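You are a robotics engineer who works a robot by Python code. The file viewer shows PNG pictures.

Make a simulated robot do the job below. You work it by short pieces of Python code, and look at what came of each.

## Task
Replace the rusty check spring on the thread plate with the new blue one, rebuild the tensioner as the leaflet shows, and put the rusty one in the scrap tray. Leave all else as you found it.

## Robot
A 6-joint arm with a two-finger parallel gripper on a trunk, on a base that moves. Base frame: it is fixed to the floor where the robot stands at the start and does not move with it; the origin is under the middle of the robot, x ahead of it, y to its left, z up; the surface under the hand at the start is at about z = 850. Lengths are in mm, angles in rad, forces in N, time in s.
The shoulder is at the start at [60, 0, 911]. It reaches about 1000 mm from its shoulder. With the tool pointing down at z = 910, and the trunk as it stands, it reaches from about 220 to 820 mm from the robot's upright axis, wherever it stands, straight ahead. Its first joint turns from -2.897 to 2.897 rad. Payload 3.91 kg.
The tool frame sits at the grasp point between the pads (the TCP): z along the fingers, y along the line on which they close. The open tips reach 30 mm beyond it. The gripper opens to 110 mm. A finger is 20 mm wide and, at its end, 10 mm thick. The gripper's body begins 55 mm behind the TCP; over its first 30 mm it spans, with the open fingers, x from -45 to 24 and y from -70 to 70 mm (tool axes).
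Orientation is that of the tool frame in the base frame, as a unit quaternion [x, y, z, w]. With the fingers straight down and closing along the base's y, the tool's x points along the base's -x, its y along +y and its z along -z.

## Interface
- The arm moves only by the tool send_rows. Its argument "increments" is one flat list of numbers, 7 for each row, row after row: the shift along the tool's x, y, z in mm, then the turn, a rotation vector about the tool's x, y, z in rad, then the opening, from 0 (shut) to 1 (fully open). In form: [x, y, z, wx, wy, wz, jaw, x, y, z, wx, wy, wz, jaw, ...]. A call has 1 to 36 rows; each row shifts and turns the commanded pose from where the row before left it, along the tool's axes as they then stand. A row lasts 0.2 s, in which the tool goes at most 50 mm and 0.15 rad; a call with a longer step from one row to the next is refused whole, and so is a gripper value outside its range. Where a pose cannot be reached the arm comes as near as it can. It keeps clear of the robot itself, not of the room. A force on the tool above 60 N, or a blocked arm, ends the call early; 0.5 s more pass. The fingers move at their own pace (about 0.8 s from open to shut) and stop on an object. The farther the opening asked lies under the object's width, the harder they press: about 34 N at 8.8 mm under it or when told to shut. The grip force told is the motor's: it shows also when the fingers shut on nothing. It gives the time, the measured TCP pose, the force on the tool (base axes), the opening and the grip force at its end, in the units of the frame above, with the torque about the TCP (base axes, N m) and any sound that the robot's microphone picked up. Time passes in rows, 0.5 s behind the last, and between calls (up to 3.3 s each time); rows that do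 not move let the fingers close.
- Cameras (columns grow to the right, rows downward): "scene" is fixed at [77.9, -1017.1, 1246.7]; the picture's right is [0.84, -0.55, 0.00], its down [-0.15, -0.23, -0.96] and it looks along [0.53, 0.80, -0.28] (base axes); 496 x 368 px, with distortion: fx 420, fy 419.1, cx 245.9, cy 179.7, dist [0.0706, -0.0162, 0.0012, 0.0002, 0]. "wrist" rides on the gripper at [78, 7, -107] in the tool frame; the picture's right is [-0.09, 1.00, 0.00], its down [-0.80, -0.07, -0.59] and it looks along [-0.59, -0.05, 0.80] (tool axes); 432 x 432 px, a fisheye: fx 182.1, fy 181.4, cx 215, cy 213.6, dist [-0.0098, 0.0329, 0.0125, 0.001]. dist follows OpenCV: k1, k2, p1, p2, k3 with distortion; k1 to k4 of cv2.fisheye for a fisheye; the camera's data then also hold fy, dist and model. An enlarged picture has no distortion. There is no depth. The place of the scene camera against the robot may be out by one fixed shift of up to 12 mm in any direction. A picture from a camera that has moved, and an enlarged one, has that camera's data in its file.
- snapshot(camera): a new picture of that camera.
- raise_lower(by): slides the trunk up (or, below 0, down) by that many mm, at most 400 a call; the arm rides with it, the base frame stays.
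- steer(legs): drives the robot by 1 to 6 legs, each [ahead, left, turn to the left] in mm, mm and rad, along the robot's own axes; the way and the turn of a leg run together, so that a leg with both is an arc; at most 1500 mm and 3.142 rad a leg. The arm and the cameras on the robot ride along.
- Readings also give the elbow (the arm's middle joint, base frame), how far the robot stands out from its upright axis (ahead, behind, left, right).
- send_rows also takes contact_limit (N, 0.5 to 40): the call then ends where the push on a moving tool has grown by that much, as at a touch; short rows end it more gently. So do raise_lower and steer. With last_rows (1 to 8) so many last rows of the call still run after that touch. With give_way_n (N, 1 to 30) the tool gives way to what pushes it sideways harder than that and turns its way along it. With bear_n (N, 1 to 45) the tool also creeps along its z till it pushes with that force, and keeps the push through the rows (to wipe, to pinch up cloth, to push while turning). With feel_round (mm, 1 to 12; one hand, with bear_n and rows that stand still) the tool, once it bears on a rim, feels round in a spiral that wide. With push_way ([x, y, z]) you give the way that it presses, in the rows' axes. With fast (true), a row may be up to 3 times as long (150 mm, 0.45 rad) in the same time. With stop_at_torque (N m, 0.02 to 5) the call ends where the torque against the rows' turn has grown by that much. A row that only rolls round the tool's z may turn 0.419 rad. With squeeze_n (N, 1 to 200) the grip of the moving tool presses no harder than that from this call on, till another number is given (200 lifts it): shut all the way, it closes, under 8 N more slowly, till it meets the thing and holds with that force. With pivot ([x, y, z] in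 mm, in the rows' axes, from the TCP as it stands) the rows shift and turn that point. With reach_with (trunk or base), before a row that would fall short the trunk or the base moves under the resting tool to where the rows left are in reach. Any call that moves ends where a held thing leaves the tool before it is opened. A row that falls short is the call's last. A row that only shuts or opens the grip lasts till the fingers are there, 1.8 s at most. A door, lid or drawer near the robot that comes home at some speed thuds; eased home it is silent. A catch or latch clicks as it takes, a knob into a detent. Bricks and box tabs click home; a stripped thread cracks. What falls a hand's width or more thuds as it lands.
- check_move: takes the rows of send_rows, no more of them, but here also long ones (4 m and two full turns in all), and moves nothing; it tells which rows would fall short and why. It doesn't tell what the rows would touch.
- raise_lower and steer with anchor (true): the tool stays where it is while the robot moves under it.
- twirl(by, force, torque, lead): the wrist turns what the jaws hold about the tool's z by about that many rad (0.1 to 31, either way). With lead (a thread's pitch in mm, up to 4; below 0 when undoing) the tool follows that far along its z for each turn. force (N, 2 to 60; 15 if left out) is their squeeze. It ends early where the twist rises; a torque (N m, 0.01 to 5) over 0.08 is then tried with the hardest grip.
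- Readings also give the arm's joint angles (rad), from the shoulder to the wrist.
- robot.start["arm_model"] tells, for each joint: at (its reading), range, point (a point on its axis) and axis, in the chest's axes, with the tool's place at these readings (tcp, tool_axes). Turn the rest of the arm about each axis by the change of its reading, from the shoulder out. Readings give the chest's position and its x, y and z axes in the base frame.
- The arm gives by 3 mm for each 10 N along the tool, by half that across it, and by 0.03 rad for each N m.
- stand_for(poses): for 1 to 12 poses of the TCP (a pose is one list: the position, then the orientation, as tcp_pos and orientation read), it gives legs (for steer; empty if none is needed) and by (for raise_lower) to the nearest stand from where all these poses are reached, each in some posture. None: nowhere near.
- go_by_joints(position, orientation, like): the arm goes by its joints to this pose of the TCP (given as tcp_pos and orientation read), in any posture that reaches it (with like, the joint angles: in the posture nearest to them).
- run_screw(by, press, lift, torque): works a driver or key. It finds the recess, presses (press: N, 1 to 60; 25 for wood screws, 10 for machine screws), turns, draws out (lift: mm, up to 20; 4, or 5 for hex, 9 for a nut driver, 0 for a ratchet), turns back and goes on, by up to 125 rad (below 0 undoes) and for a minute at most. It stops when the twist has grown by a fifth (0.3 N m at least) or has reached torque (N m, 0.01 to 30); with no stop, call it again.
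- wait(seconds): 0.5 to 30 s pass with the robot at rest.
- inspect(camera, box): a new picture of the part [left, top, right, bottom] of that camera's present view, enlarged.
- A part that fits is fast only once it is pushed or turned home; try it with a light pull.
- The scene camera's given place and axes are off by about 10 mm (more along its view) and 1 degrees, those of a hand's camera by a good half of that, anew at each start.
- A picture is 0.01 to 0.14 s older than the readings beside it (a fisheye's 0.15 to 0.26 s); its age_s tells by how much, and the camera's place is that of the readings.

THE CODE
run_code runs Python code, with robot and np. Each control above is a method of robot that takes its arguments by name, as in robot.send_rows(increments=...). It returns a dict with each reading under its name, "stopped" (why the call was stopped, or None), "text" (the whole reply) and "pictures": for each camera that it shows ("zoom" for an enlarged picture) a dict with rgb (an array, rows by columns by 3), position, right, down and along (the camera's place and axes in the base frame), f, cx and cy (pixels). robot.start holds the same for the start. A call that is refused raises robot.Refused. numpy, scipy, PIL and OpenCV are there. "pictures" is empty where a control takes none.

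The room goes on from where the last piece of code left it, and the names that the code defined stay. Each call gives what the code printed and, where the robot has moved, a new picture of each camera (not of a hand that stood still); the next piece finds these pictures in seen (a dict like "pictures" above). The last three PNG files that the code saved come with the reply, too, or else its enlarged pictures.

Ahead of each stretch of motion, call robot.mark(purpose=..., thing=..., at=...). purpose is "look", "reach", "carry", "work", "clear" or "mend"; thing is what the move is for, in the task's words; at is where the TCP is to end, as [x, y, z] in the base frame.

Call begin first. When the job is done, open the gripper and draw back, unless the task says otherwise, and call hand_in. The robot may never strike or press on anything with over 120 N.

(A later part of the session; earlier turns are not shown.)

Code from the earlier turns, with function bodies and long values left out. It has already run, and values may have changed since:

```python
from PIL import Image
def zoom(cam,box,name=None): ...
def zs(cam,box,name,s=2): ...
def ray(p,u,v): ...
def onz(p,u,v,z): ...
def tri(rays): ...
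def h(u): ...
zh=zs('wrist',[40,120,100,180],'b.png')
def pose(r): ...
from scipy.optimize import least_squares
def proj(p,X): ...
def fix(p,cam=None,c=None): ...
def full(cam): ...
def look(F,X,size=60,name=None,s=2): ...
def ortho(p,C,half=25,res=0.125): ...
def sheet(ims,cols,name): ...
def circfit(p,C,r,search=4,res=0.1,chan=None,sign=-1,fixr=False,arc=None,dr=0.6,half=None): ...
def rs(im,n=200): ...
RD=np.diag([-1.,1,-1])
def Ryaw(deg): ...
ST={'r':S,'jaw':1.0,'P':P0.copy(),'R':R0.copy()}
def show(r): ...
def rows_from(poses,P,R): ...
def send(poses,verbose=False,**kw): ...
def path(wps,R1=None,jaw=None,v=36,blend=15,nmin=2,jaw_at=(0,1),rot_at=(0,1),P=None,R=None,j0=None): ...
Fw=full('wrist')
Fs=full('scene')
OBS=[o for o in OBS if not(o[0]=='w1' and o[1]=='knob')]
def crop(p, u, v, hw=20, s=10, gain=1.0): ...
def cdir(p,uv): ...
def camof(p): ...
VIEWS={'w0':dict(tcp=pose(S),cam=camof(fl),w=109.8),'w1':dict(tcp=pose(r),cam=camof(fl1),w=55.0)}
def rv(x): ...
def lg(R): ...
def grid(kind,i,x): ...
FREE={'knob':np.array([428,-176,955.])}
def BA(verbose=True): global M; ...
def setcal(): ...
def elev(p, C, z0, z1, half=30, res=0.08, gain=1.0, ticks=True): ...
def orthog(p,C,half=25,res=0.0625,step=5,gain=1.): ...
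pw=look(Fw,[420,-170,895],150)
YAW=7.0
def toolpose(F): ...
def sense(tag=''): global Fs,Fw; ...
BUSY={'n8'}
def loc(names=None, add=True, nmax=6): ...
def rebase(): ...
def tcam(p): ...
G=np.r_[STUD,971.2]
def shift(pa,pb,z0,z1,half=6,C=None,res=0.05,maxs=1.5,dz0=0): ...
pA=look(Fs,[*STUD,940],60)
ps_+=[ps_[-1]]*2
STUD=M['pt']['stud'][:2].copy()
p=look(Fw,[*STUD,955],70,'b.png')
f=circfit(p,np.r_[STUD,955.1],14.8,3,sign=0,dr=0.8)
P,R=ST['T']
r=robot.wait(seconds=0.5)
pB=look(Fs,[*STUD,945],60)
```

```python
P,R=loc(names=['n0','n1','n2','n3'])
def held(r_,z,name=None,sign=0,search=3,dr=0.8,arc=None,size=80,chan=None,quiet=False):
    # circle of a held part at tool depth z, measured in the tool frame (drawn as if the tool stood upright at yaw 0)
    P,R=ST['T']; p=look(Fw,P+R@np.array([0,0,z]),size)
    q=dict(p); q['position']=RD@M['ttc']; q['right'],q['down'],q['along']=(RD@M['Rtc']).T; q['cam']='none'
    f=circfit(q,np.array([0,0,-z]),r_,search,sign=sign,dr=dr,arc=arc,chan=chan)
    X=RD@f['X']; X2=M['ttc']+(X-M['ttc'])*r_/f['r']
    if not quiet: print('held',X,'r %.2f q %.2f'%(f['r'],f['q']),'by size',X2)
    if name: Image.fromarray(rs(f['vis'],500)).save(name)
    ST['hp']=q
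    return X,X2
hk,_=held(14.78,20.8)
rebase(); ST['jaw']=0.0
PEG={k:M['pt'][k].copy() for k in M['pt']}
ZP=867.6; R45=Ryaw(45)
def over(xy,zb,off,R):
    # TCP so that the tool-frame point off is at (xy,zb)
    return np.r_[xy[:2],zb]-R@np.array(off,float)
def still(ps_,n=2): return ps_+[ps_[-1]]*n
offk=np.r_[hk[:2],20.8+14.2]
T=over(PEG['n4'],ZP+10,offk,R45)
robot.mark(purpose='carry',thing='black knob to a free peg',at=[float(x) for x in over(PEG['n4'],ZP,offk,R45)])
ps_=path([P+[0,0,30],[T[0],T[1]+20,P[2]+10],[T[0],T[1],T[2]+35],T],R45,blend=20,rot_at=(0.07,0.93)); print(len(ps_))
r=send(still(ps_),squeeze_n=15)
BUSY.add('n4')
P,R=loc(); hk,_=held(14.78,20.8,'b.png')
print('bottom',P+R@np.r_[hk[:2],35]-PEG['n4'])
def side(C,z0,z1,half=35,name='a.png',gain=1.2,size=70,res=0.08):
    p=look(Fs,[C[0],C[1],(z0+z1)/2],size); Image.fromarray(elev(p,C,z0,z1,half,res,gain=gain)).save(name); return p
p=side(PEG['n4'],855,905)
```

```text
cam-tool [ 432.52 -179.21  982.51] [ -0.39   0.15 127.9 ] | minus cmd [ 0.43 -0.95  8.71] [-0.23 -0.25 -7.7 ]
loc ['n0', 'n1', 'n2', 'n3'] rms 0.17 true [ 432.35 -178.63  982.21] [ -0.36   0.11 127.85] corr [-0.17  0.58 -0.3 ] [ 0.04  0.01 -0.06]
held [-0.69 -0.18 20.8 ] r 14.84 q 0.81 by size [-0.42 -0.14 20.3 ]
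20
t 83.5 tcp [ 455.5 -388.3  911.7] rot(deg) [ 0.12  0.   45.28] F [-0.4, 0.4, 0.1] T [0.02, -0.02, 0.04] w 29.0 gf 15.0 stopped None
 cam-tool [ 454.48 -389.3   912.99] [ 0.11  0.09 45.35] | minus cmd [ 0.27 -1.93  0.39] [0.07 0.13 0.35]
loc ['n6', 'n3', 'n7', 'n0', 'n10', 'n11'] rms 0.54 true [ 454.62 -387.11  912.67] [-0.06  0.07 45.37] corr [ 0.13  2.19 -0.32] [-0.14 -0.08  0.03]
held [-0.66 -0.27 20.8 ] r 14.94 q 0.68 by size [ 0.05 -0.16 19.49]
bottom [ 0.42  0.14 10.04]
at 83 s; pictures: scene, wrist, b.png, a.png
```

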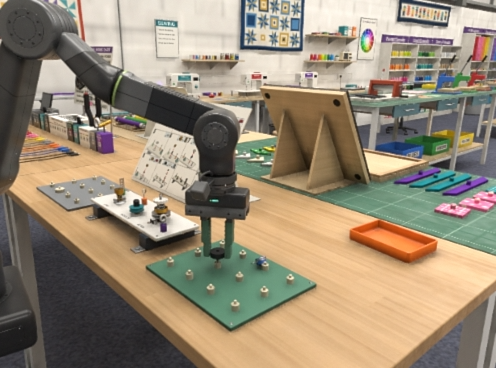

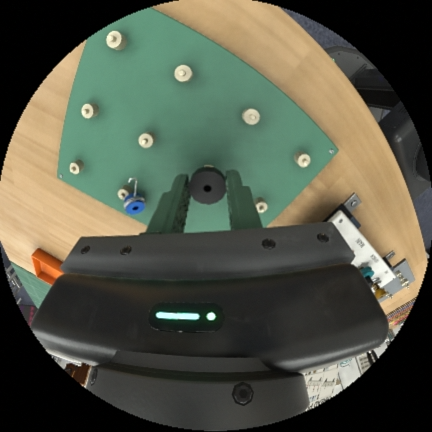

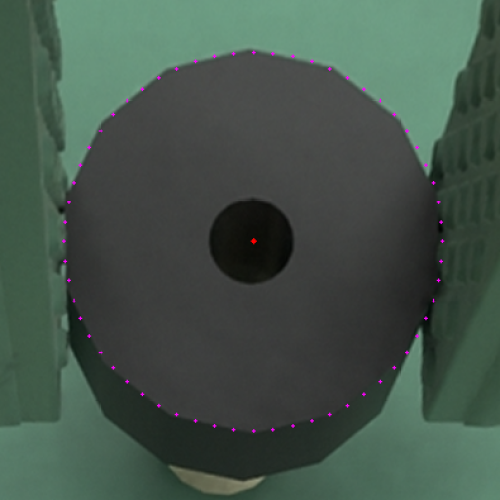

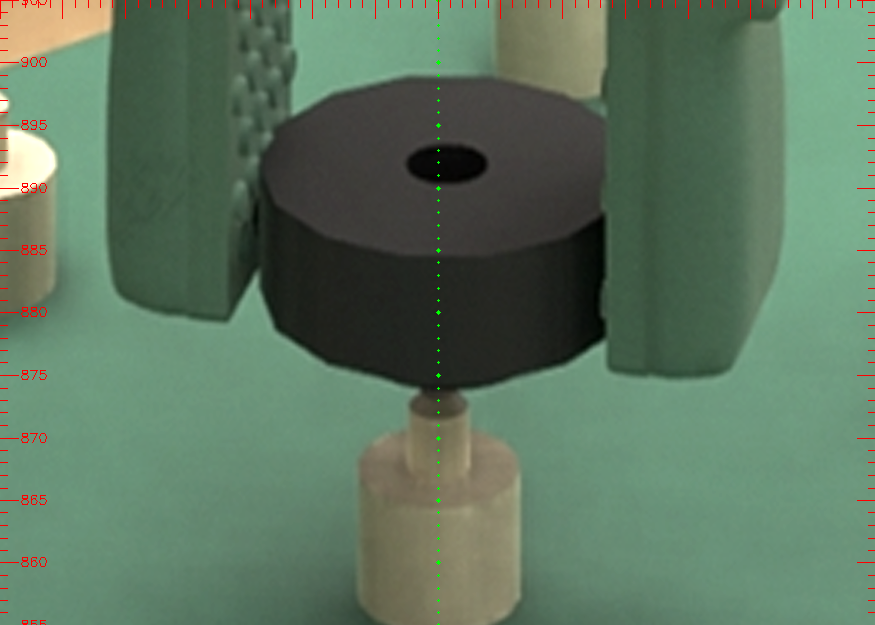

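```python
BL=np.array([525,-432,868.])
bviews=[tcam(look(Fw,BL,60,'b.png')),look(Fs,BL,45)]
rebase()
offk=np.array([-0.6,0,35.0])
T=over(PEG['n4'],ZP-0.2,offk,R45)
r=send(still(path([T],R45,v=4.5),1),contact_limit=4)
P,R=loc()
print('bottom',P+R@offk-PEG['n4'])
p=side(PEG['n4'],855,905)
```

```text
t 84.8 tcp [ 454.7 -387.6  903.7] rot(deg) [ 0.24  0.   44.82] F [0.3, 0.3, -0.2] T [0.0, 0.03, 0.0] w 29.0 gf 15.3 stopped None
 cam-tool [ 454.12 -388.17  902.97] [ 0.13 -0.05 44.87] | minus cmd [-0.29 -0.73  0.57] [ 0.13  0.01 -0.13]
loc ['n6', 'n3', 'n7', 'n0', 'n10', 'n11'] rms 0.52 true [ 454.53 -388.02  902.86] [ 0.06 -0.02 44.88] corr [ 0.41  0.15 -0.1 ] [-0.07  0.    0.  ]
bottom [ 0.12 -0.55  0.23]
at 85 s; pictures: scene, wrist, b.png, a.png
```

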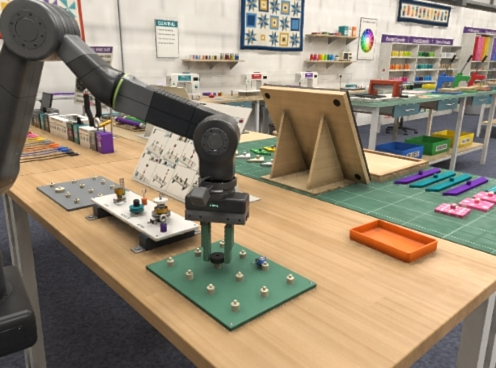

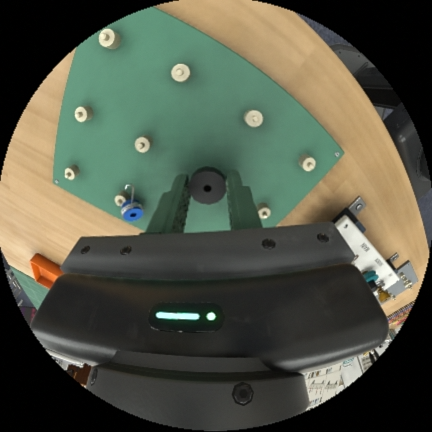

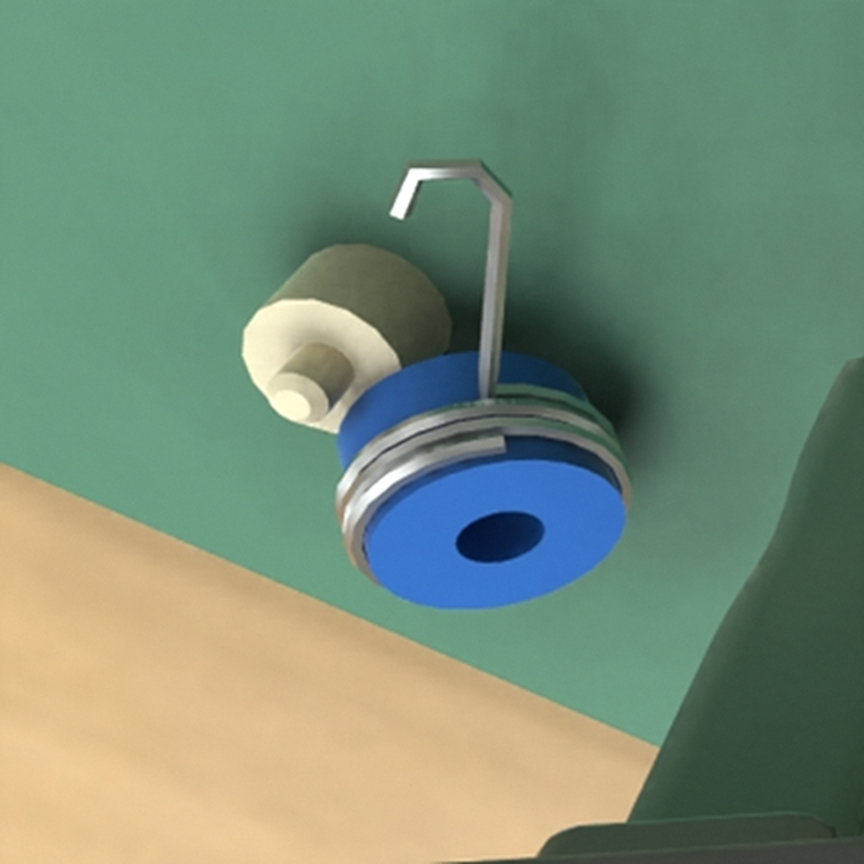

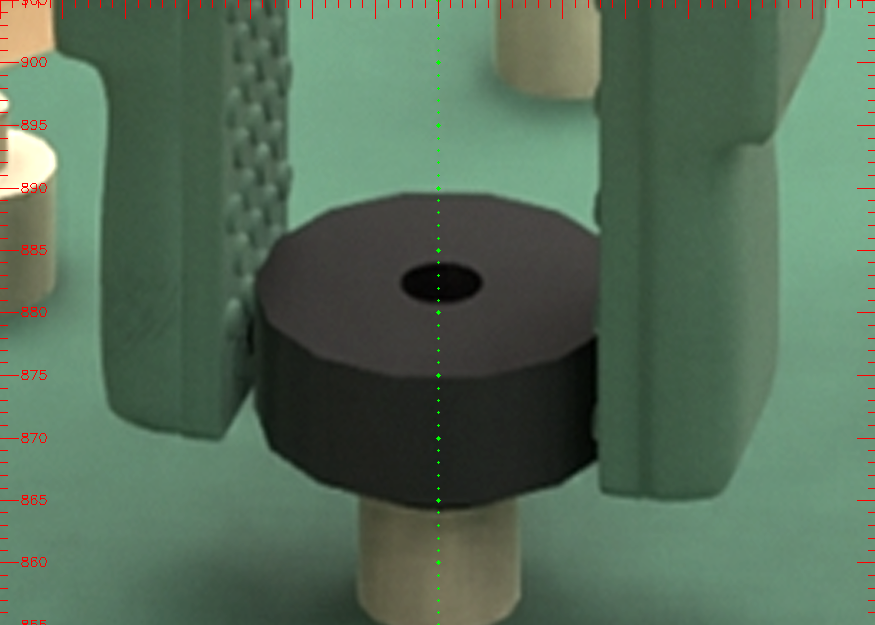

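```python
def fl3(x): return [float(v) for v in x]
def release(wd,thing):
    robot.mark(purpose='clear',thing=thing,at=fl3(ST['P']+[0,0,30]))
    return send([(ST['P'].copy(),ST['R'],wd/110)])
def to_stud(z,R,jaw,thing,purpose='reach',xy=None,ztop=1000,at=None,**kw):
    xy=STUD if xy is None else xy
    robot.mark(purpose=purpose,thing=thing,at=fl3([*xy,z] if at is None else at))
    P=ST['P']
    ps_=path([[P[0],P[1],ztop-35],[*xy,ztop+6],[*xy,z]],R,jaw=jaw,blend=22,rot_at=(0.15,0.8),jaw_at=(0.25,0.3))
    return send(still(ps_),**kw)
rebase()
release(44,'black knob')
r=to_stud(961.5,R45,44,'white dial')
P,R=loc(); print('tips',P+R@[0,0,25]-np.r_[STUD,0])
p=side(STUD,905,965)
```

```text
t 85.5 tcp [ 455.5 -387.8  900.9] rot(deg) [ 0.35  0.   44.82] F [-0.4, -0.2, -0.2] T [0.01, 0.02, -0.03] w 44.3 gf 0.1 stopped None
t 88.8 tcp [ 432.7 -178.1  960.4] rot(deg) [-0.24  0.   44.77] F [-0.3, 0.3, 0.5] T [-0.02, -0.01, 0.01] w 44.3 gf 0.1 stopped None
 cam-tool [ 433.09 -178.6   961.28] [-0.29 -0.19 44.95] | minus cmd [ 0.92 -0.62 -0.22] [-0.19 -0.28 -0.05]
loc ['n1', 'n2', 'n5'] rms 0.50 true [ 432.76 -177.18  960.52] [-0.24 -0.16 44.87] corr [-0.33  1.42 -0.75] [ 0.04  0.04 -0.08]
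tips [  0.69   0.74 935.52]
at 89 s; pictures: scene, wrist, a.png
```

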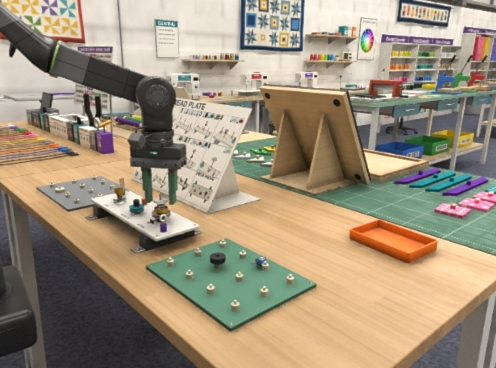

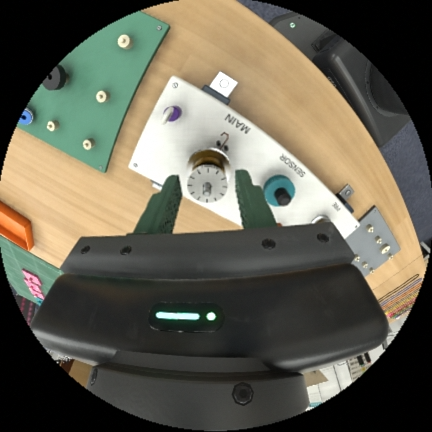

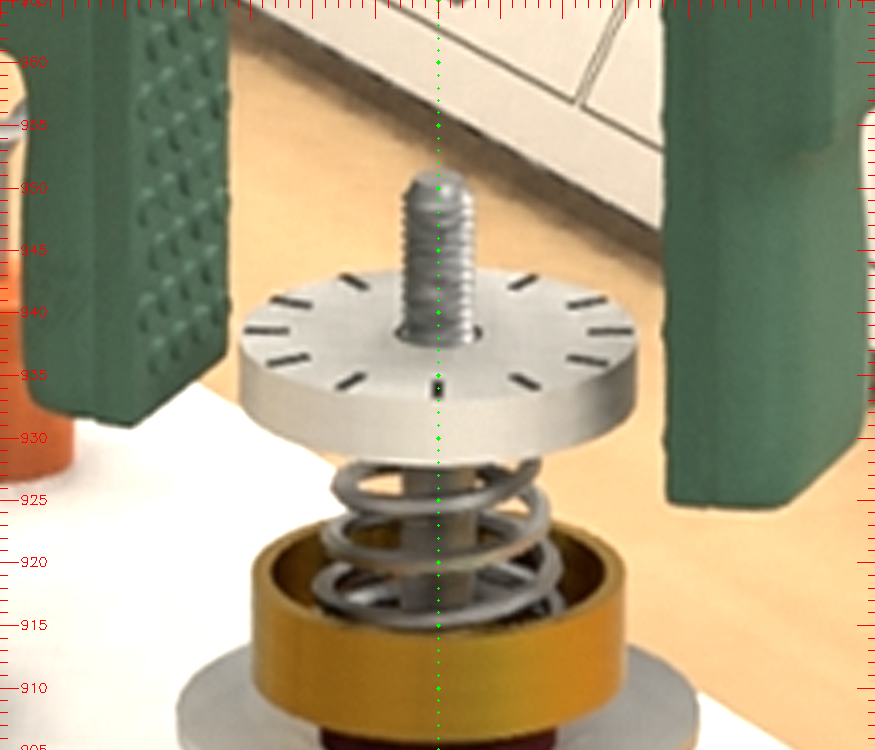

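```python
def vcam(p,n):
    q=dict(p); P,R=M['C'][n]; q['position']=P; q['right'],q['down'],q['along']=R.T; q['cam']='none'; return q
pw2=tcam(look(Fw,[420,-175,895],170))
a=orthog(vcam(pw,'w1'),np.r_[STUD,888.5],90,0.3,10); b=orthog(pw2,np.r_[STUD,888.5],90,0.3,10)
Image.fromarray(np.hstack([a,b])).save('a.png')
p=look(Fw,[410,-105,915],60,'b.png'); p=look(Fw,[390,-252,888],50,'c.png')
print(list(VIEWS))
```

```text
['w0', 'w1', 'w2', 'w3', 'w4', 'w5', 'w6', 'w7', 'w8']
at 89 s; pictures: a.png, b.png, c.png
```

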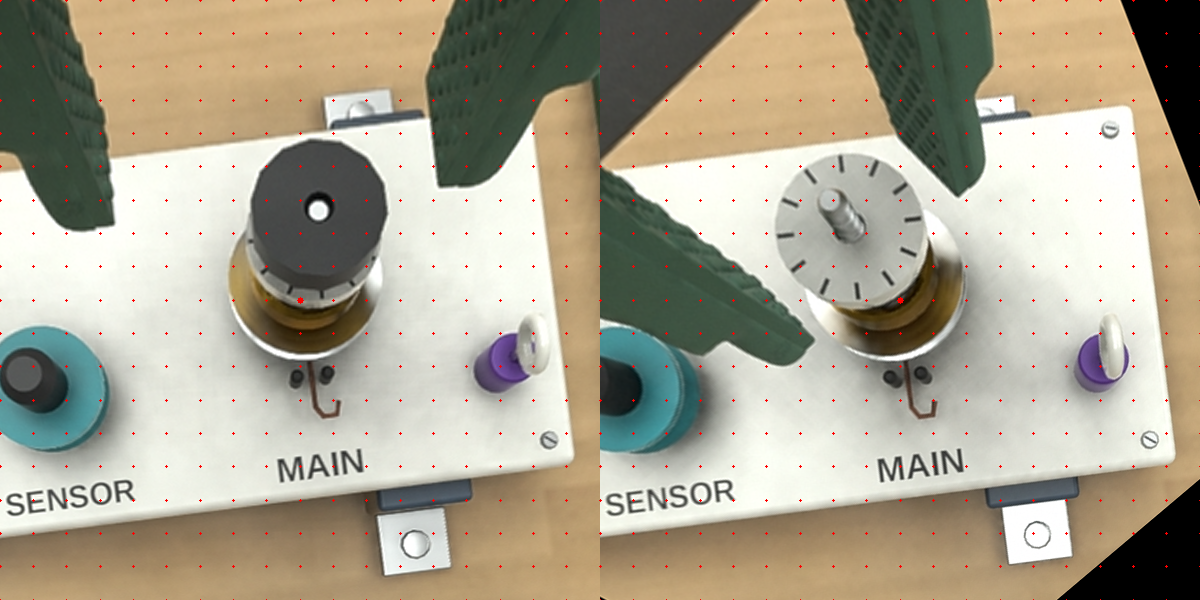

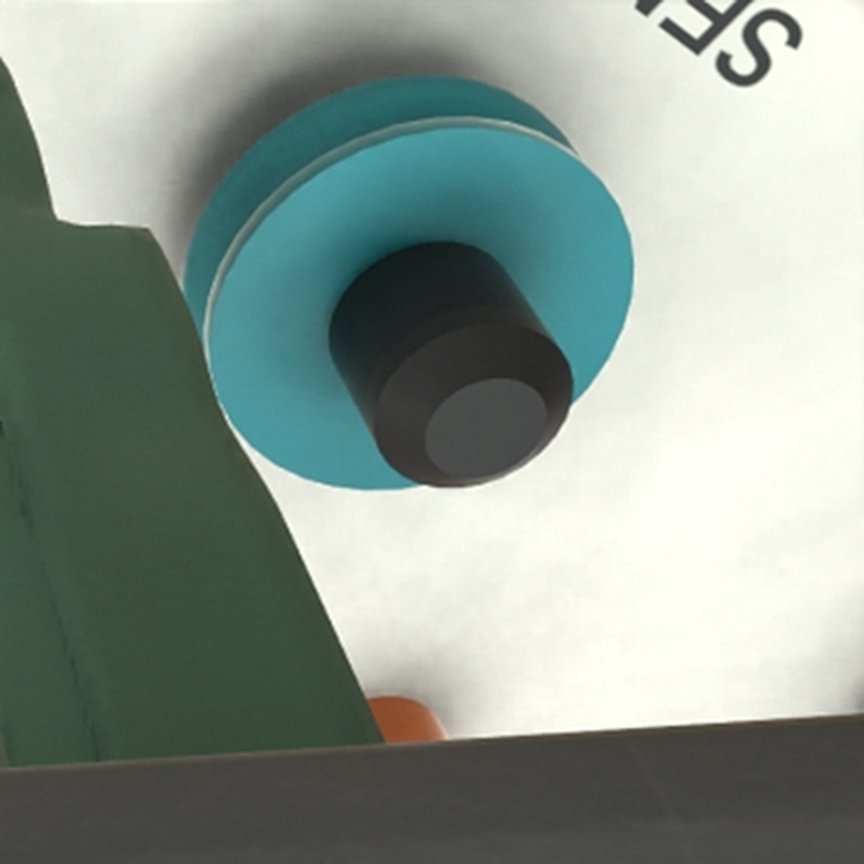

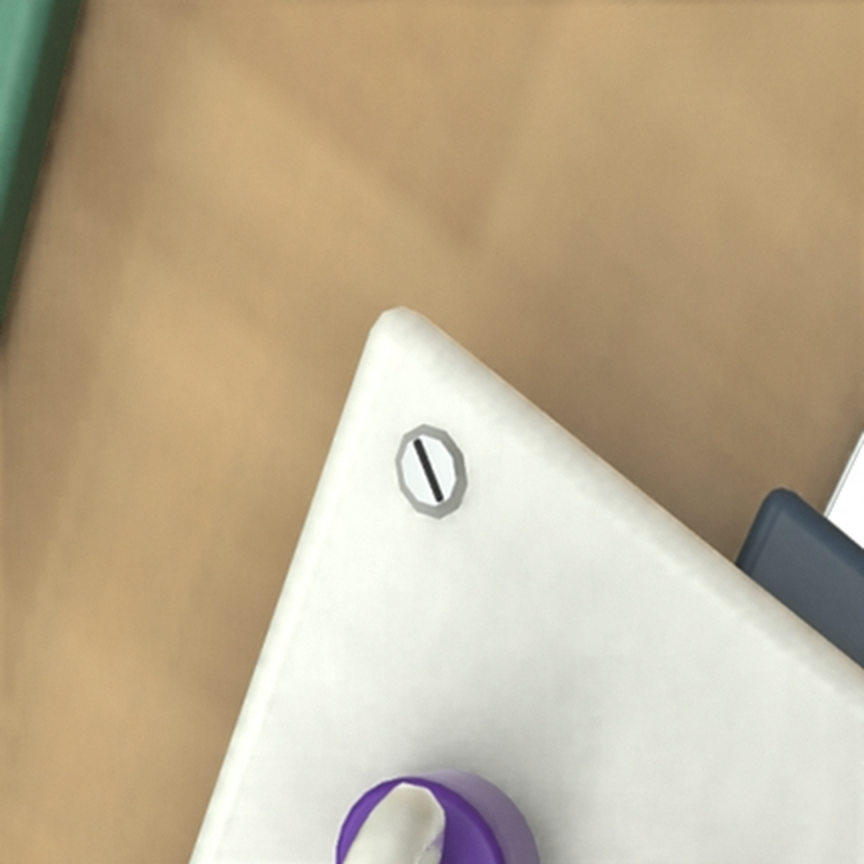

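```python
FEAT={'cap':(4.2,-1),'scr1':(2.55,1),'scr2':(2.55,1)}
pc=look(Fw,[410,-105,915],60)
Xc,e=tri([ray(fix(tcam(pc)),h(486),h(428)),ray(fix(zh),h(783),h(307))]); print(Xc,e)
FREE['cap']=Xc; FREE['scr1']=np.array([390.2,-252.8,888]); FREE['scr2']=np.array([483.4,-241,888.])
vis=[]
def addobs(vn,k,p,r_,sign,wt=1,search=2,X=None,qmin=0.6):
    q=vcam(p,vn); f=circfit(q,FREE[k] if X is None else X,r_,search,sign=sign,dr=0.5,chan=[.33,.33,.33],res=0.05); print(vn,k,f['X'],round(f['r'],2),round(f['q'],2)); vis.append(rs(f['vis']))
    if f['q']>qmin: OBS.append((vn,k,f['p'],f['uv'],wt))
for k,(r_,sg_) in FEAT.items():
    addobs('w8',k,look(Fw,FREE[k],44),r_,sg_)
    if k!='scr2': addobs('w1',k,pw,r_,sg_,0.4)
addobs('w0','cap',zh,4.2,-1); addobs('s','cap',look(Fs,Xc,50),4.2,-1,0.7)
addobs('w8','stud',look(Fw,M['pt']['stud'],44),2.04,0,X=M['pt']['stud'])
FREE['dial']=np.r_[STUD,938.5]
addobs('w8','dial',look(Fw,FREE['dial'],70),16,0,qmin=0.5); addobs('s','dial',look(Fs,FREE['dial'],50),16,0,qmin=0.4)
sheet(vis,5,'a.png')
```

```text
[ 402.48 -104.77  922.21] [0.14242803033808618, 0.14242803033810603]
Traceback (most recent call last):
  File "code32", line 11, in <module>
    addobs('w8',k,look(Fw,FREE[k],44),r_,sg_)
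    ~~~~~~^^^^^^^^^^^^^^^^^^^^^^^^^^^^^^^^^^^
  File "code32", line 8, in addobs
    q=vcam(p,vn); f=circfit(q,FREE[k] if X is None else X,r_,search,sign=sign,dr=0.5,chan=[.33,.33,.33],res=0.05); print(vn,k,f['X'],round(f['r'],2),round(f['q'],2)); vis.append(rs(f['vis']))
  File "code31", line 3, in vcam
    q=dict(p); P,R=M['C'][n]; q['position']=P; q['right'],q['down'],q['along']=R.T; q['cam']='none'; return q
                   ~~~~~~^^^
KeyError: 'w8'
at 89 s; pictures: 210_zoom.png, 211_zoom.png
```

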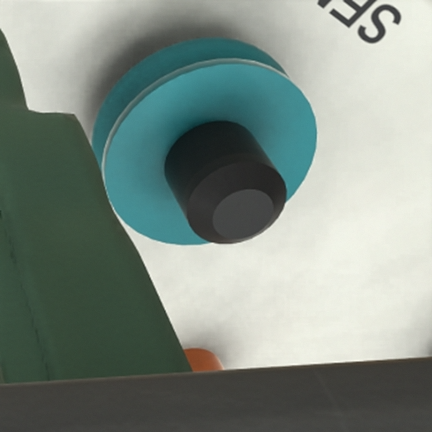

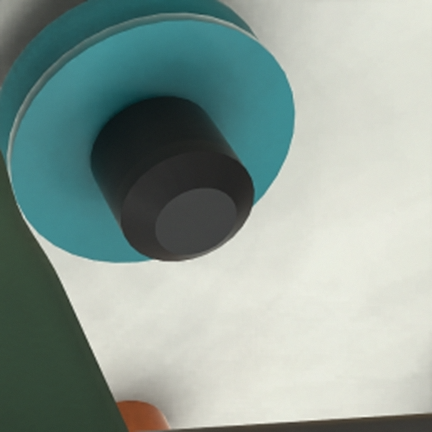

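```python
P,R=ST['T']; M['C']['w8']=(P+R@M['ttc'],R@M['Rtc'])
vis=[]
for k,(r_,sg_) in FEAT.items():
    addobs('w8',k,look(Fw,FREE[k],44),r_,sg_)
    if k!='scr2': addobs('w1',k,pw,r_,sg_,0.4)
addobs('w0','cap',zh,4.2,-1); addobs('s','cap',look(Fs,Xc,50),4.2,0,0.7)
addobs('w8','stud',look(Fw,M['pt']['stud'],44),2.04,0,X=M['pt']['stud'])
FREE['dial']=np.r_[STUD,938.5]
addobs('w8','dial',look(Fw,FREE['dial'],70),16,0,qmin=0.5); addobs('s','dial',look(Fs,FREE['dial'],50),16,0,qmin=0.4)
addobs('w0','scr2',zh,2.55,1,0.3)
sheet(vis,5,'a.png')
```

```text
w8 cap [ 402.68 -104.61  922.21] 4.52 0.66
w1 cap [ 402.64 -105.18  922.21] 4.52 1.0
w8 scr1 [ 390.23 -252.9   888.  ] 2.77 1.0
w1 scr1 [ 390.2  -252.99  888.  ] 2.73 0.98
w8 scr2 [ 483.49 -240.99  888.  ] 2.78 1.0
w0 cap [ 402.69 -105.4   922.21] 4.51 0.86
s cap [ 402.92 -104.66  922.21] 4.53 0.48
w8 stud [ 432.14 -177.95  950.96] 2.0 0.95
w8 dial [ 432.19 -177.88  938.5 ] 16.02 0.75
s dial [ 432.18 -178.22  938.5 ] 15.92 0.48
w0 scr2 [ 483.48 -240.86  888.  ] 2.69 0.76
at 89 s; pictures: a.png
```

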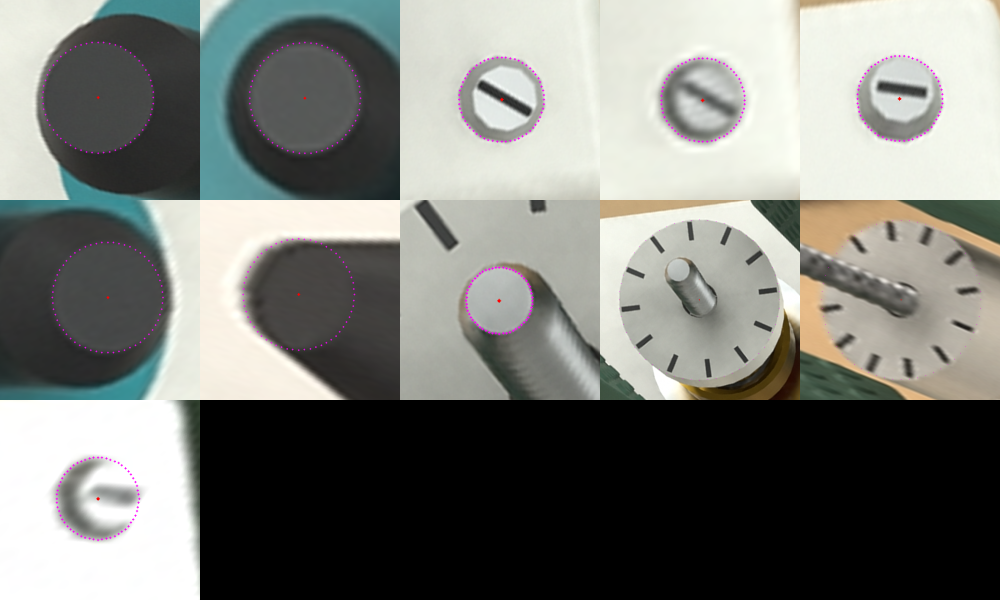

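```python
BA(False); setcal()
print(M['x'][:10],M['ttc'],{k:M['pt'][k] for k in FREE})
STUD=M['pt']['stud'][:2].copy(); PEG={k:M['pt'][k].copy() for k in M['pt']}; ZP=float(M['x'][7])
FEAT={'cap':(4.52,-1),'scr1':(2.77,1),'scr2':(2.77,1)}
def loc(nmax=6,quiet=False):
    global Fw
    Fw=full('wrist'); P,R=toolpose(Fw); q=fix(Fw); c=[]
    for k,X in M['pt'].items():
        if k in BUSY or (k in FREE and k not in FEAT) or k[0]=='g': continue
        u,v=proj(q,X)[0]
        if np.hypot(u-215,v-214)>200 or v>228-(u-215)*0.07: continue
        t=R.T@(X-P); o=M['ttc']; d=t-o; e=o+d*(30-o[2])/d[2]
        if d[2]>0 and e[0]<24 and abs(e[1])<ST['r']['grip_width']/2+16+max(0,10-e[0])*0.8: continue
        c.append((np.linalg.norm(X-q['position']),k))
    c.sort(); ob=[]
    for _,k in c:
        if len(ob)>=nmax: break
        try:
            p=look(Fw,M['pt'][k],44)
            f=circfit(p,M['pt'][k],FEAT[k][0],4.5,sign=FEAT[k][1],chan=[.33]*3,dr=0.5) if k in FEAT else circfit(p,M['pt'][k],6.45,4.5)
        except Exception as ex: continue
        if f['q']>0.65 and abs(f['r']-(FEAT[k][0] if k in FEAT else 6.47))<0.2: ob.append((k,f))
    D=[cdir(f['p'],f['uv']) for k,f in ob]
    def res(x):
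        Rt=rv(x[:3])@R; Pt=P+x[3:]; C=Pt+Rt@M['ttc']; RC=Rt@M['Rtc']; e=[]
        for (k,f),d in zip(ob,D):
            v=RC.T@(M['pt'][k]-C); e.append((v/np.linalg.norm(v)-d)/2.5e-4)
        return np.r_[np.ravel(e),x[:3]/0.002,x[3:]/1.0]
    s=least_squares(res,np.zeros(6),loss='soft_l1',f_scale=2,x_scale=[.001]*3+[.3]*3)
    Pt,Rt=P+s.x[3:],rv(s.x[:3])@R; ST['T']=(Pt,Rt)
    rms=np.sqrt(np.mean(s.fun[:-6]**2)*3) if ob else 99
    print('  loc',[k for k,f in ob],'rms %.2f'%rms,'true',Pt,np.degrees(lg(Rt@RD.T)),'| minus cmd',Pt-ST['P'],np.degrees(lg(Rt@ST['R'].T)))
    assert len(ob)>=3 and rms<3,'poor fix'
    return Pt,Rt
ST['T']=M['T']['w8']; rebase()
def grip(xy,z,R,wd,sq):
    G=np.r_[xy[:2],z]
    return send([(G,R,(wd+4)/110),(G,R,0),(G,R,0)],squeeze_n=sq)
r=grip(STUD,961,R45,32,7)
P,R=loc()
offd=R.T@(np.r_[STUD,938.5]-P); print('dial top in tool, if unmoved',offd)
hd=held(16.0,offd[2],'b.png')
p=side(STUD,905,965)
```

```text
[ 323.9   132.98    0.13  383.13 -331.9     0.13   64.12  867.52    9.67    1.  ] [  67.12   10.77 -104.84] {'knob': array([ 432.22, -178.17,  952.75]), 'stud': array([ 432.24, -178.17,  950.88]), 'cap': array([ 402.69, -105.25,  922.55]), 'scr1': array([ 390.23, -253.17,  887.99]), 'scr2': array([ 483.6 , -241.3 ,  887.77]), 'dial': array([ 432.31, -178.08,  938.33])}
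t 90.4 tcp [ 430.5 -178.3  961.3] rot(deg) [ 0.24  0.24 44.77] F [0.2, 0.8, 0.3] T [0.01, 0.02, 0.01] w 31.3 gf 7.1 stopped None
  loc ['scr1', 'cap', 'scr2', 'n0', 'n1', 'n2'] rms 0.33 true [ 431.6  -178.06  961.68] [ 0.24  0.16 44.86] | minus cmd [-0.65  0.1   0.68] [ 0.16  0.23 -0.14]
dial top in tool, if unmoved [-0.41 -0.64 23.18]
held [-0.45 -0.14 23.18] r 16.03 q 0.57 by size [-0.33 -0.12 22.96]
at 90 s; pictures: scene, wrist, b.png, a.png
```

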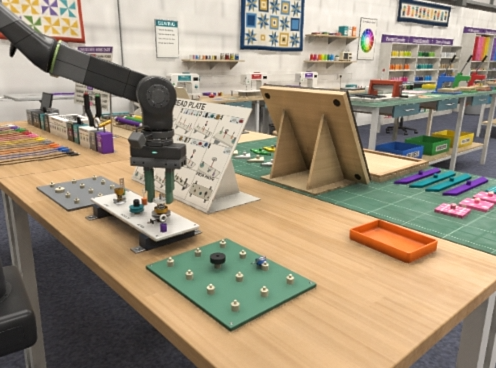

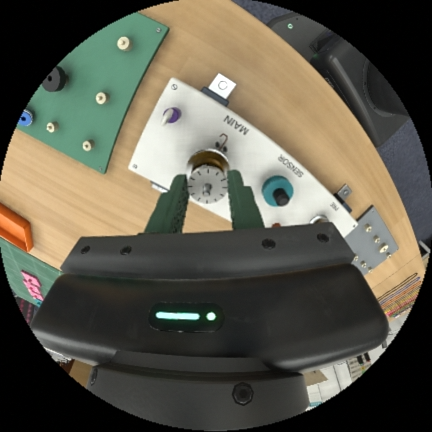

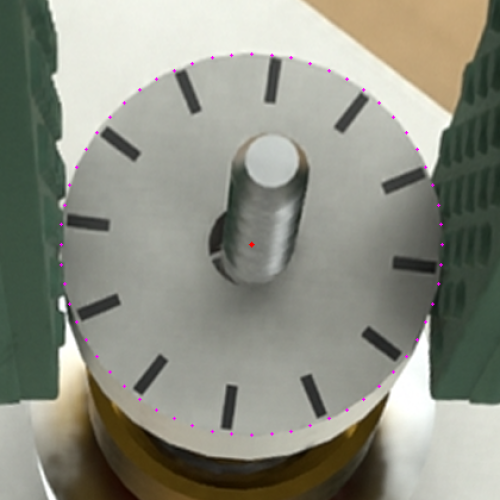

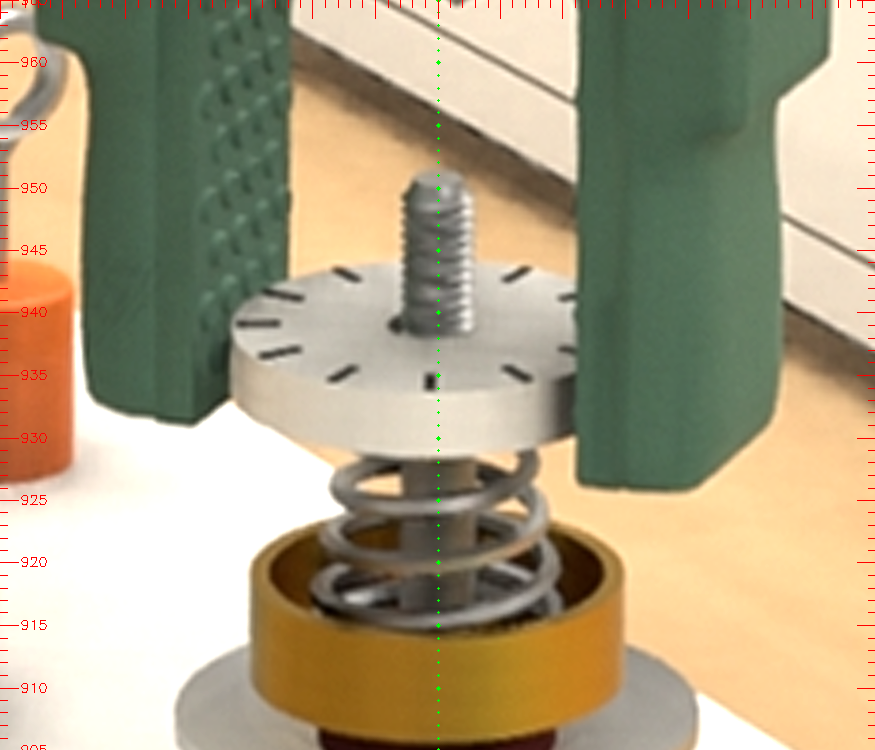

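```python
def rebase(g=1.0):
    P,R=ST['T']; ST['P']=ST['P']+g*(P-ST['P']); ST['R']=rv(g*lg(R@ST['R'].T))@ST['R']
def lift_carry(off,zb,peg,R,thing,sq=15,R0_=None,v=36,clear=10,hover=10,vl=14):
    # off: tool-frame point of the part's underside on its axis
    R0_=ST['R'] if R0_ is None else R0_
    robot.mark(purpose='carry',thing=thing,at=fl3(over(PEG[peg],ZP,off,R)))
    A=over(STUD,zb+2,off,R0_); B=over(STUD,951+clear,off,R0_); T=over(PEG[peg],ZP+hover,off,R)
    n=int(np.ceil((B[2]-A[2])/vl))
    ps_=[(A,R0_,0)]+[(A+(B-A)*(k+1)/n,R0_,0) for k in range(n)]
    d=T-B; d[2]=0
    ps_+=path([B+[0,0,12],B+0.5*d+[0,0,-8],[T[0],T[1],T[2]+30],T],R,blend=25,v=v,rot_at=(0.1,0.85),P=B,R=R0_,j0=0)[1:]
    return send(still(ps_),squeeze_n=sq)
rebase(0.5)
offd=np.array([-0.25,-0.1,27.8])
r=lift_carry(offd,934,'n3',R45,'white dial to a free peg',R0_=R45,vl=9)
BUSY.add('n3')
P,R=loc(); hd,_=held(16.0,22.7,'b.png')
print('bottom',P+R@np.r_[hd[:2],27.8]-PEG['n3'])
p=side(PEG['n3'],855,905)
```

```text
t 93.9 tcp [ 390.2 -396.5  905.3] rot(deg) [-0.12  0.   44.77] F [-1.1, 0.3, 0.3] T [-0.03, 0.01, -0.06] w 31.3 gf 12.7 stopped None
  loc ['n6', 'n9', 'n7', 'n10', 'n11'] rms 0.26 true [ 390.94 -397.39  905.12] [-0.1  -0.09 44.87] | minus cmd [-0.01 -1.78 -0.21] [-0.06 -0.12 -0.13]
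held [-0.26 -0.03 22.7 ] r 16.03 q 0.74 by size [-0.16 -0.01 22.5 ]
bottom [ 0.01 -1.75  9.79]
at 94 s; pictures: scene, wrist, b.png, a.png
```

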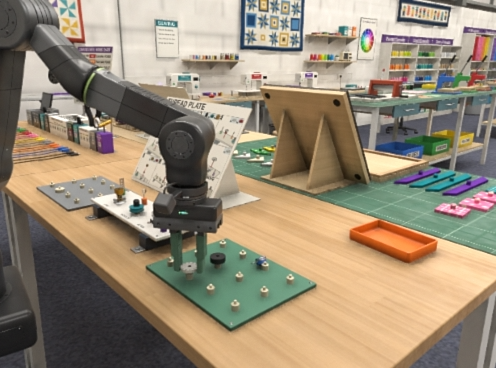

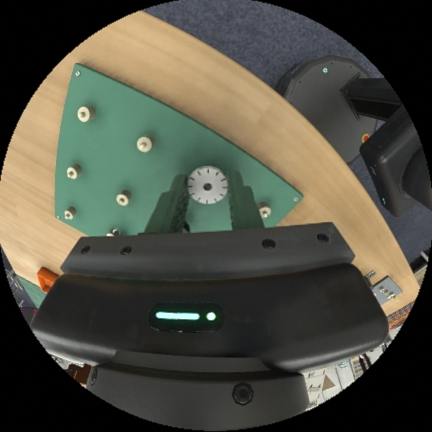

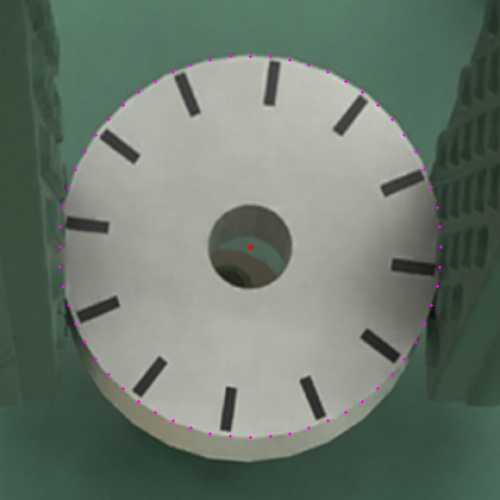

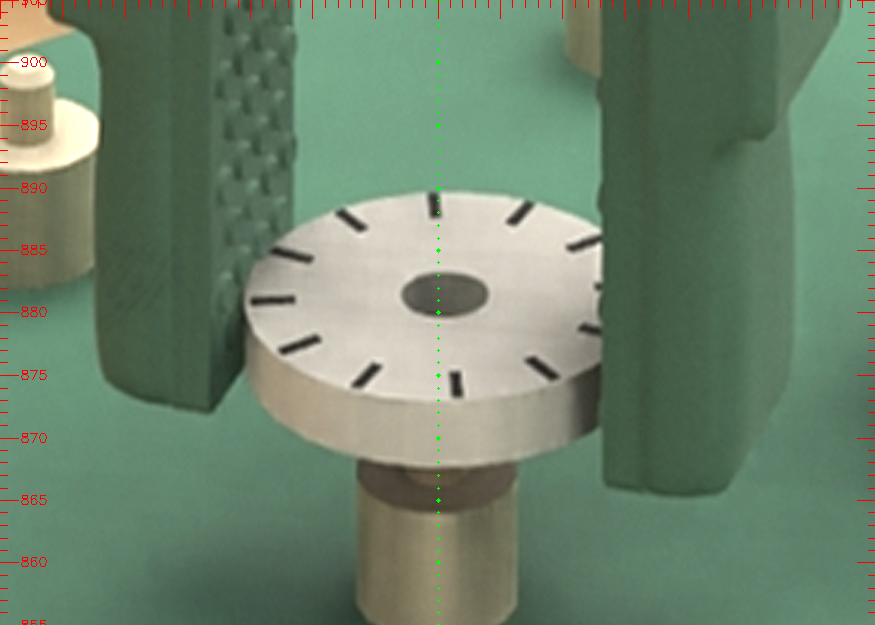

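```python
rebase(0.8)
offd=np.array([-0.25,-0.03,27.8])
def lower(xy,zs_,off,R,lim=4,n=2):
    return send(still([(over(xy,z,off,R),R,0) for z in zs_],n),contact_limit=lim)
r=lower(PEG['n3'],ZP+np.array([9,7,4,1.2,-0.2]),offd,R45)
P,R=loc()
print('bottom',P+R@offd-PEG['n3'])
p=side(PEG['n3'],855,905)
```

```text
t 95.5 tcp [ 390.5 -395.7  895.3] rot(deg) [-0.12 -0.12 45.28] F [0.5, 0.6, 0.9] T [0.02, -0.01, -0.01] w 31.3 gf 12.6 stopped None
  loc ['n6', 'n9', 'n7', 'n10', 'n11'] rms 0.60 true [ 391.41 -395.57  895.24] [-0.05 -0.11 45.37] | minus cmd [0.41 0.09 0.12] [-0.   -0.12  0.37]
bottom [ 0.46  0.09 -0.08]
at 96 s; pictures: scene, wrist, a.png
```

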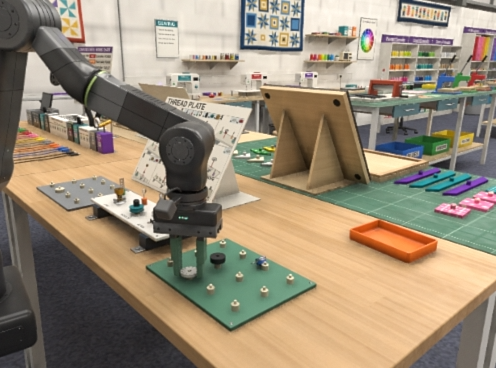

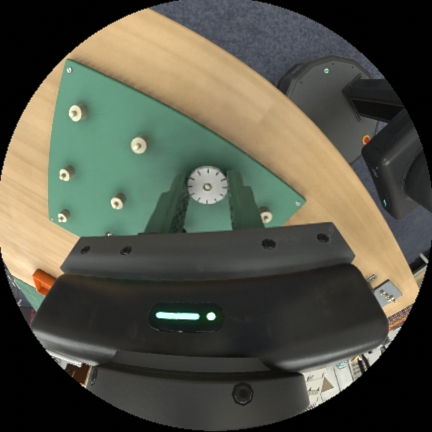

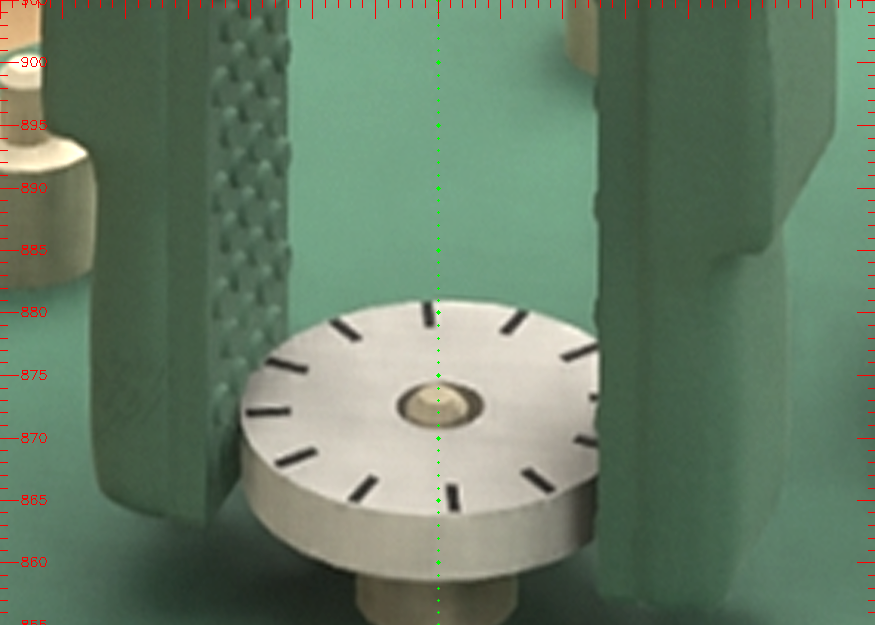

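```python
rebase(0.5)
release(44,'white dial')
r=to_stud(942.3,R45,44,'brass cup with the cone spring')
P,R=loc(); print('tips',P+R@[0,0,30]-np.r_[STUD,0])
p=side(STUD,890,955)
p=look(Fw,[*STUD,922],80,'b.png')
```

```text
t 96.3 tcp [ 390.3 -396.2  895.5] rot(deg) [ 0.   -0.12 45.28] F [0.6, 0.3, 0.4] T [-0.03, 0.0, 0.01] w 44.0 gf 0.0 stopped None
t 99.8 tcp [ 432.4 -176.9  943.3] rot(deg) [-0.12  0.24 44.77] F [0.3, 0.1, -0.2] T [-0.01, -0.02, 0.02] w 44.0 gf 0.0 stopped None
  loc ['scr1', 'scr2', 'n1', 'n2', 'n5'] rms 0.61 true [ 432.4  -177.76  943.13] [-0.16  0.16 44.87] | minus cmd [0.15 0.4  0.83] [-0.2   0.08 -0.13]
tips [  0.11   0.3  913.13]
at 100 s; pictures: scene, wrist, a.png, b.png
```

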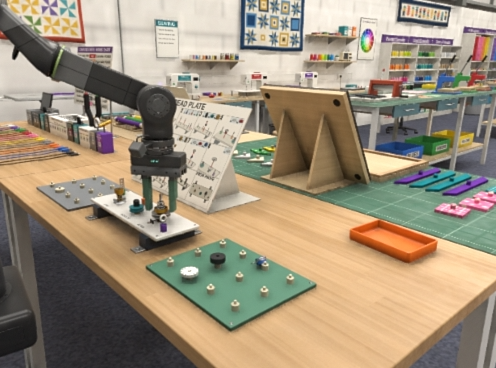

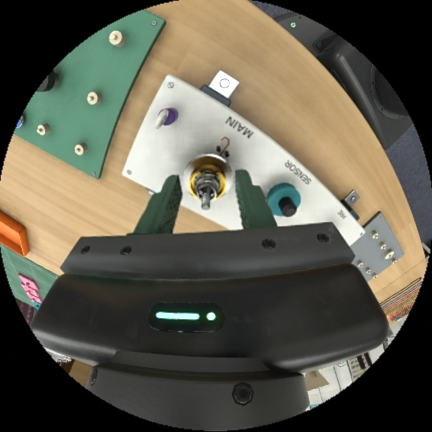

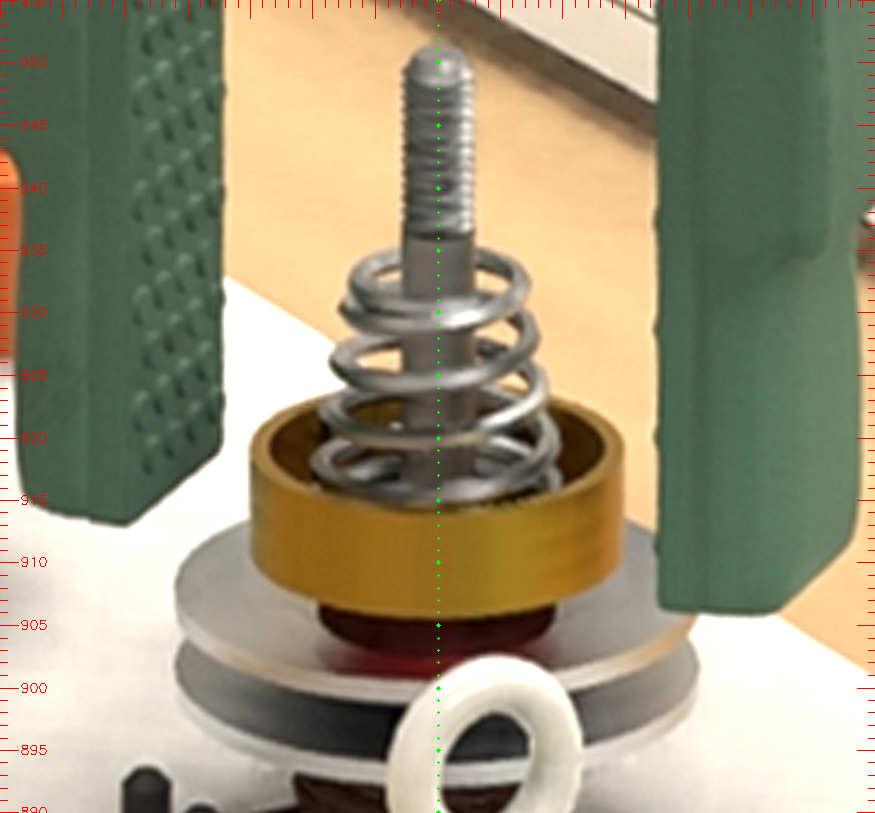

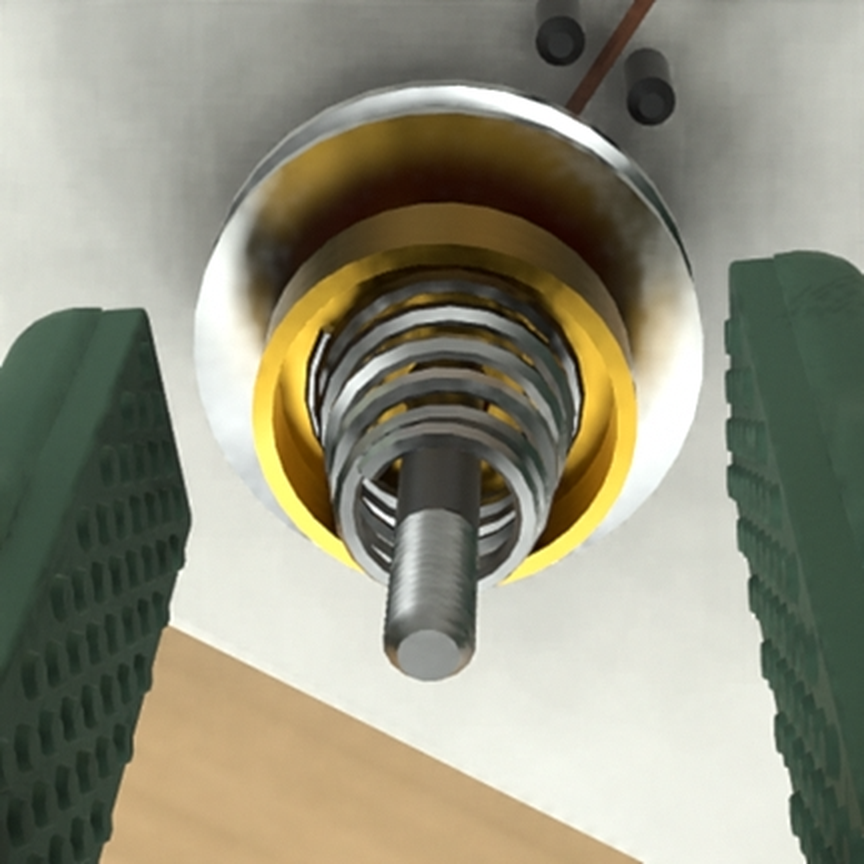

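```python
rebase(0.6)
r=grip(STUD,941.3,R45,30,7)
P,R=loc()
o=R.T@(np.r_[STUD,919.1]-P); print('cup top in tool, if unmoved',o)
hc,_=held(15.0,o[2],'b.png',arc=[(50,310)])
def scene_circle(C,r_,arc=None,sign=0,search=3,name=None):
    p=look(Fs,C,60); f=circfit(p,np.array(C,float),r_,search,sign=sign,dr=1.0,arc=arc,fixr=True)
    if name: Image.fromarray(rs(f['vis'],500)).save(name)
    return ray(fix(p),*f['uv']),f
def both(hx,r_,arc=None,name=None,sign=0):
    P,R=ST['T']; X=P+R@hx; C=P+R@M['ttc']
    ry,f=scene_circle(X,r_,arc,name=name,sign=sign)
    Y,e=tri([ry,(C,(X-C)/np.linalg.norm(X-C))]); t=R.T@(Y-P)
    print('  both: world',Y,'tool',t,'gap %.2f q %.2f'%(2*e[0],f['q'])); return t
t=both(hc,15.0,name='c.png')
p=side(STUD,890,955)
```

```text
t 101.5 tcp [ 431.7 -178.7  942.9] rot(deg) [ 0.24 -0.12 44.77] F [0.7, 0.7, 1.3] T [-0.02, 0.02, -0.01] w 30.3 gf 7.2 stopped None
  loc ['scr1', 'scr2', 'n1', 'n2', 'n5'] rms 0.53 true [ 432.42 -177.99  941.92] [ 0.26 -0.17 44.9 ] | minus cmd [0.18 0.18 0.62] [ 0.3  -0.06 -0.1 ]
cup top in tool, if unmoved [ 0.35 -0.07 22.82]
held [ 0.19 -0.08 22.82] r 15.04 q 0.80 by size [ 0.38 -0.05 22.46]
  both: world [ 432.66 -178.25  919.48] tool [ 0.11 -0.42 22.44] gap 0.88 q 0.27
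at 102 s; pictures: scene, wrist, b.png, c.png, a.png
```

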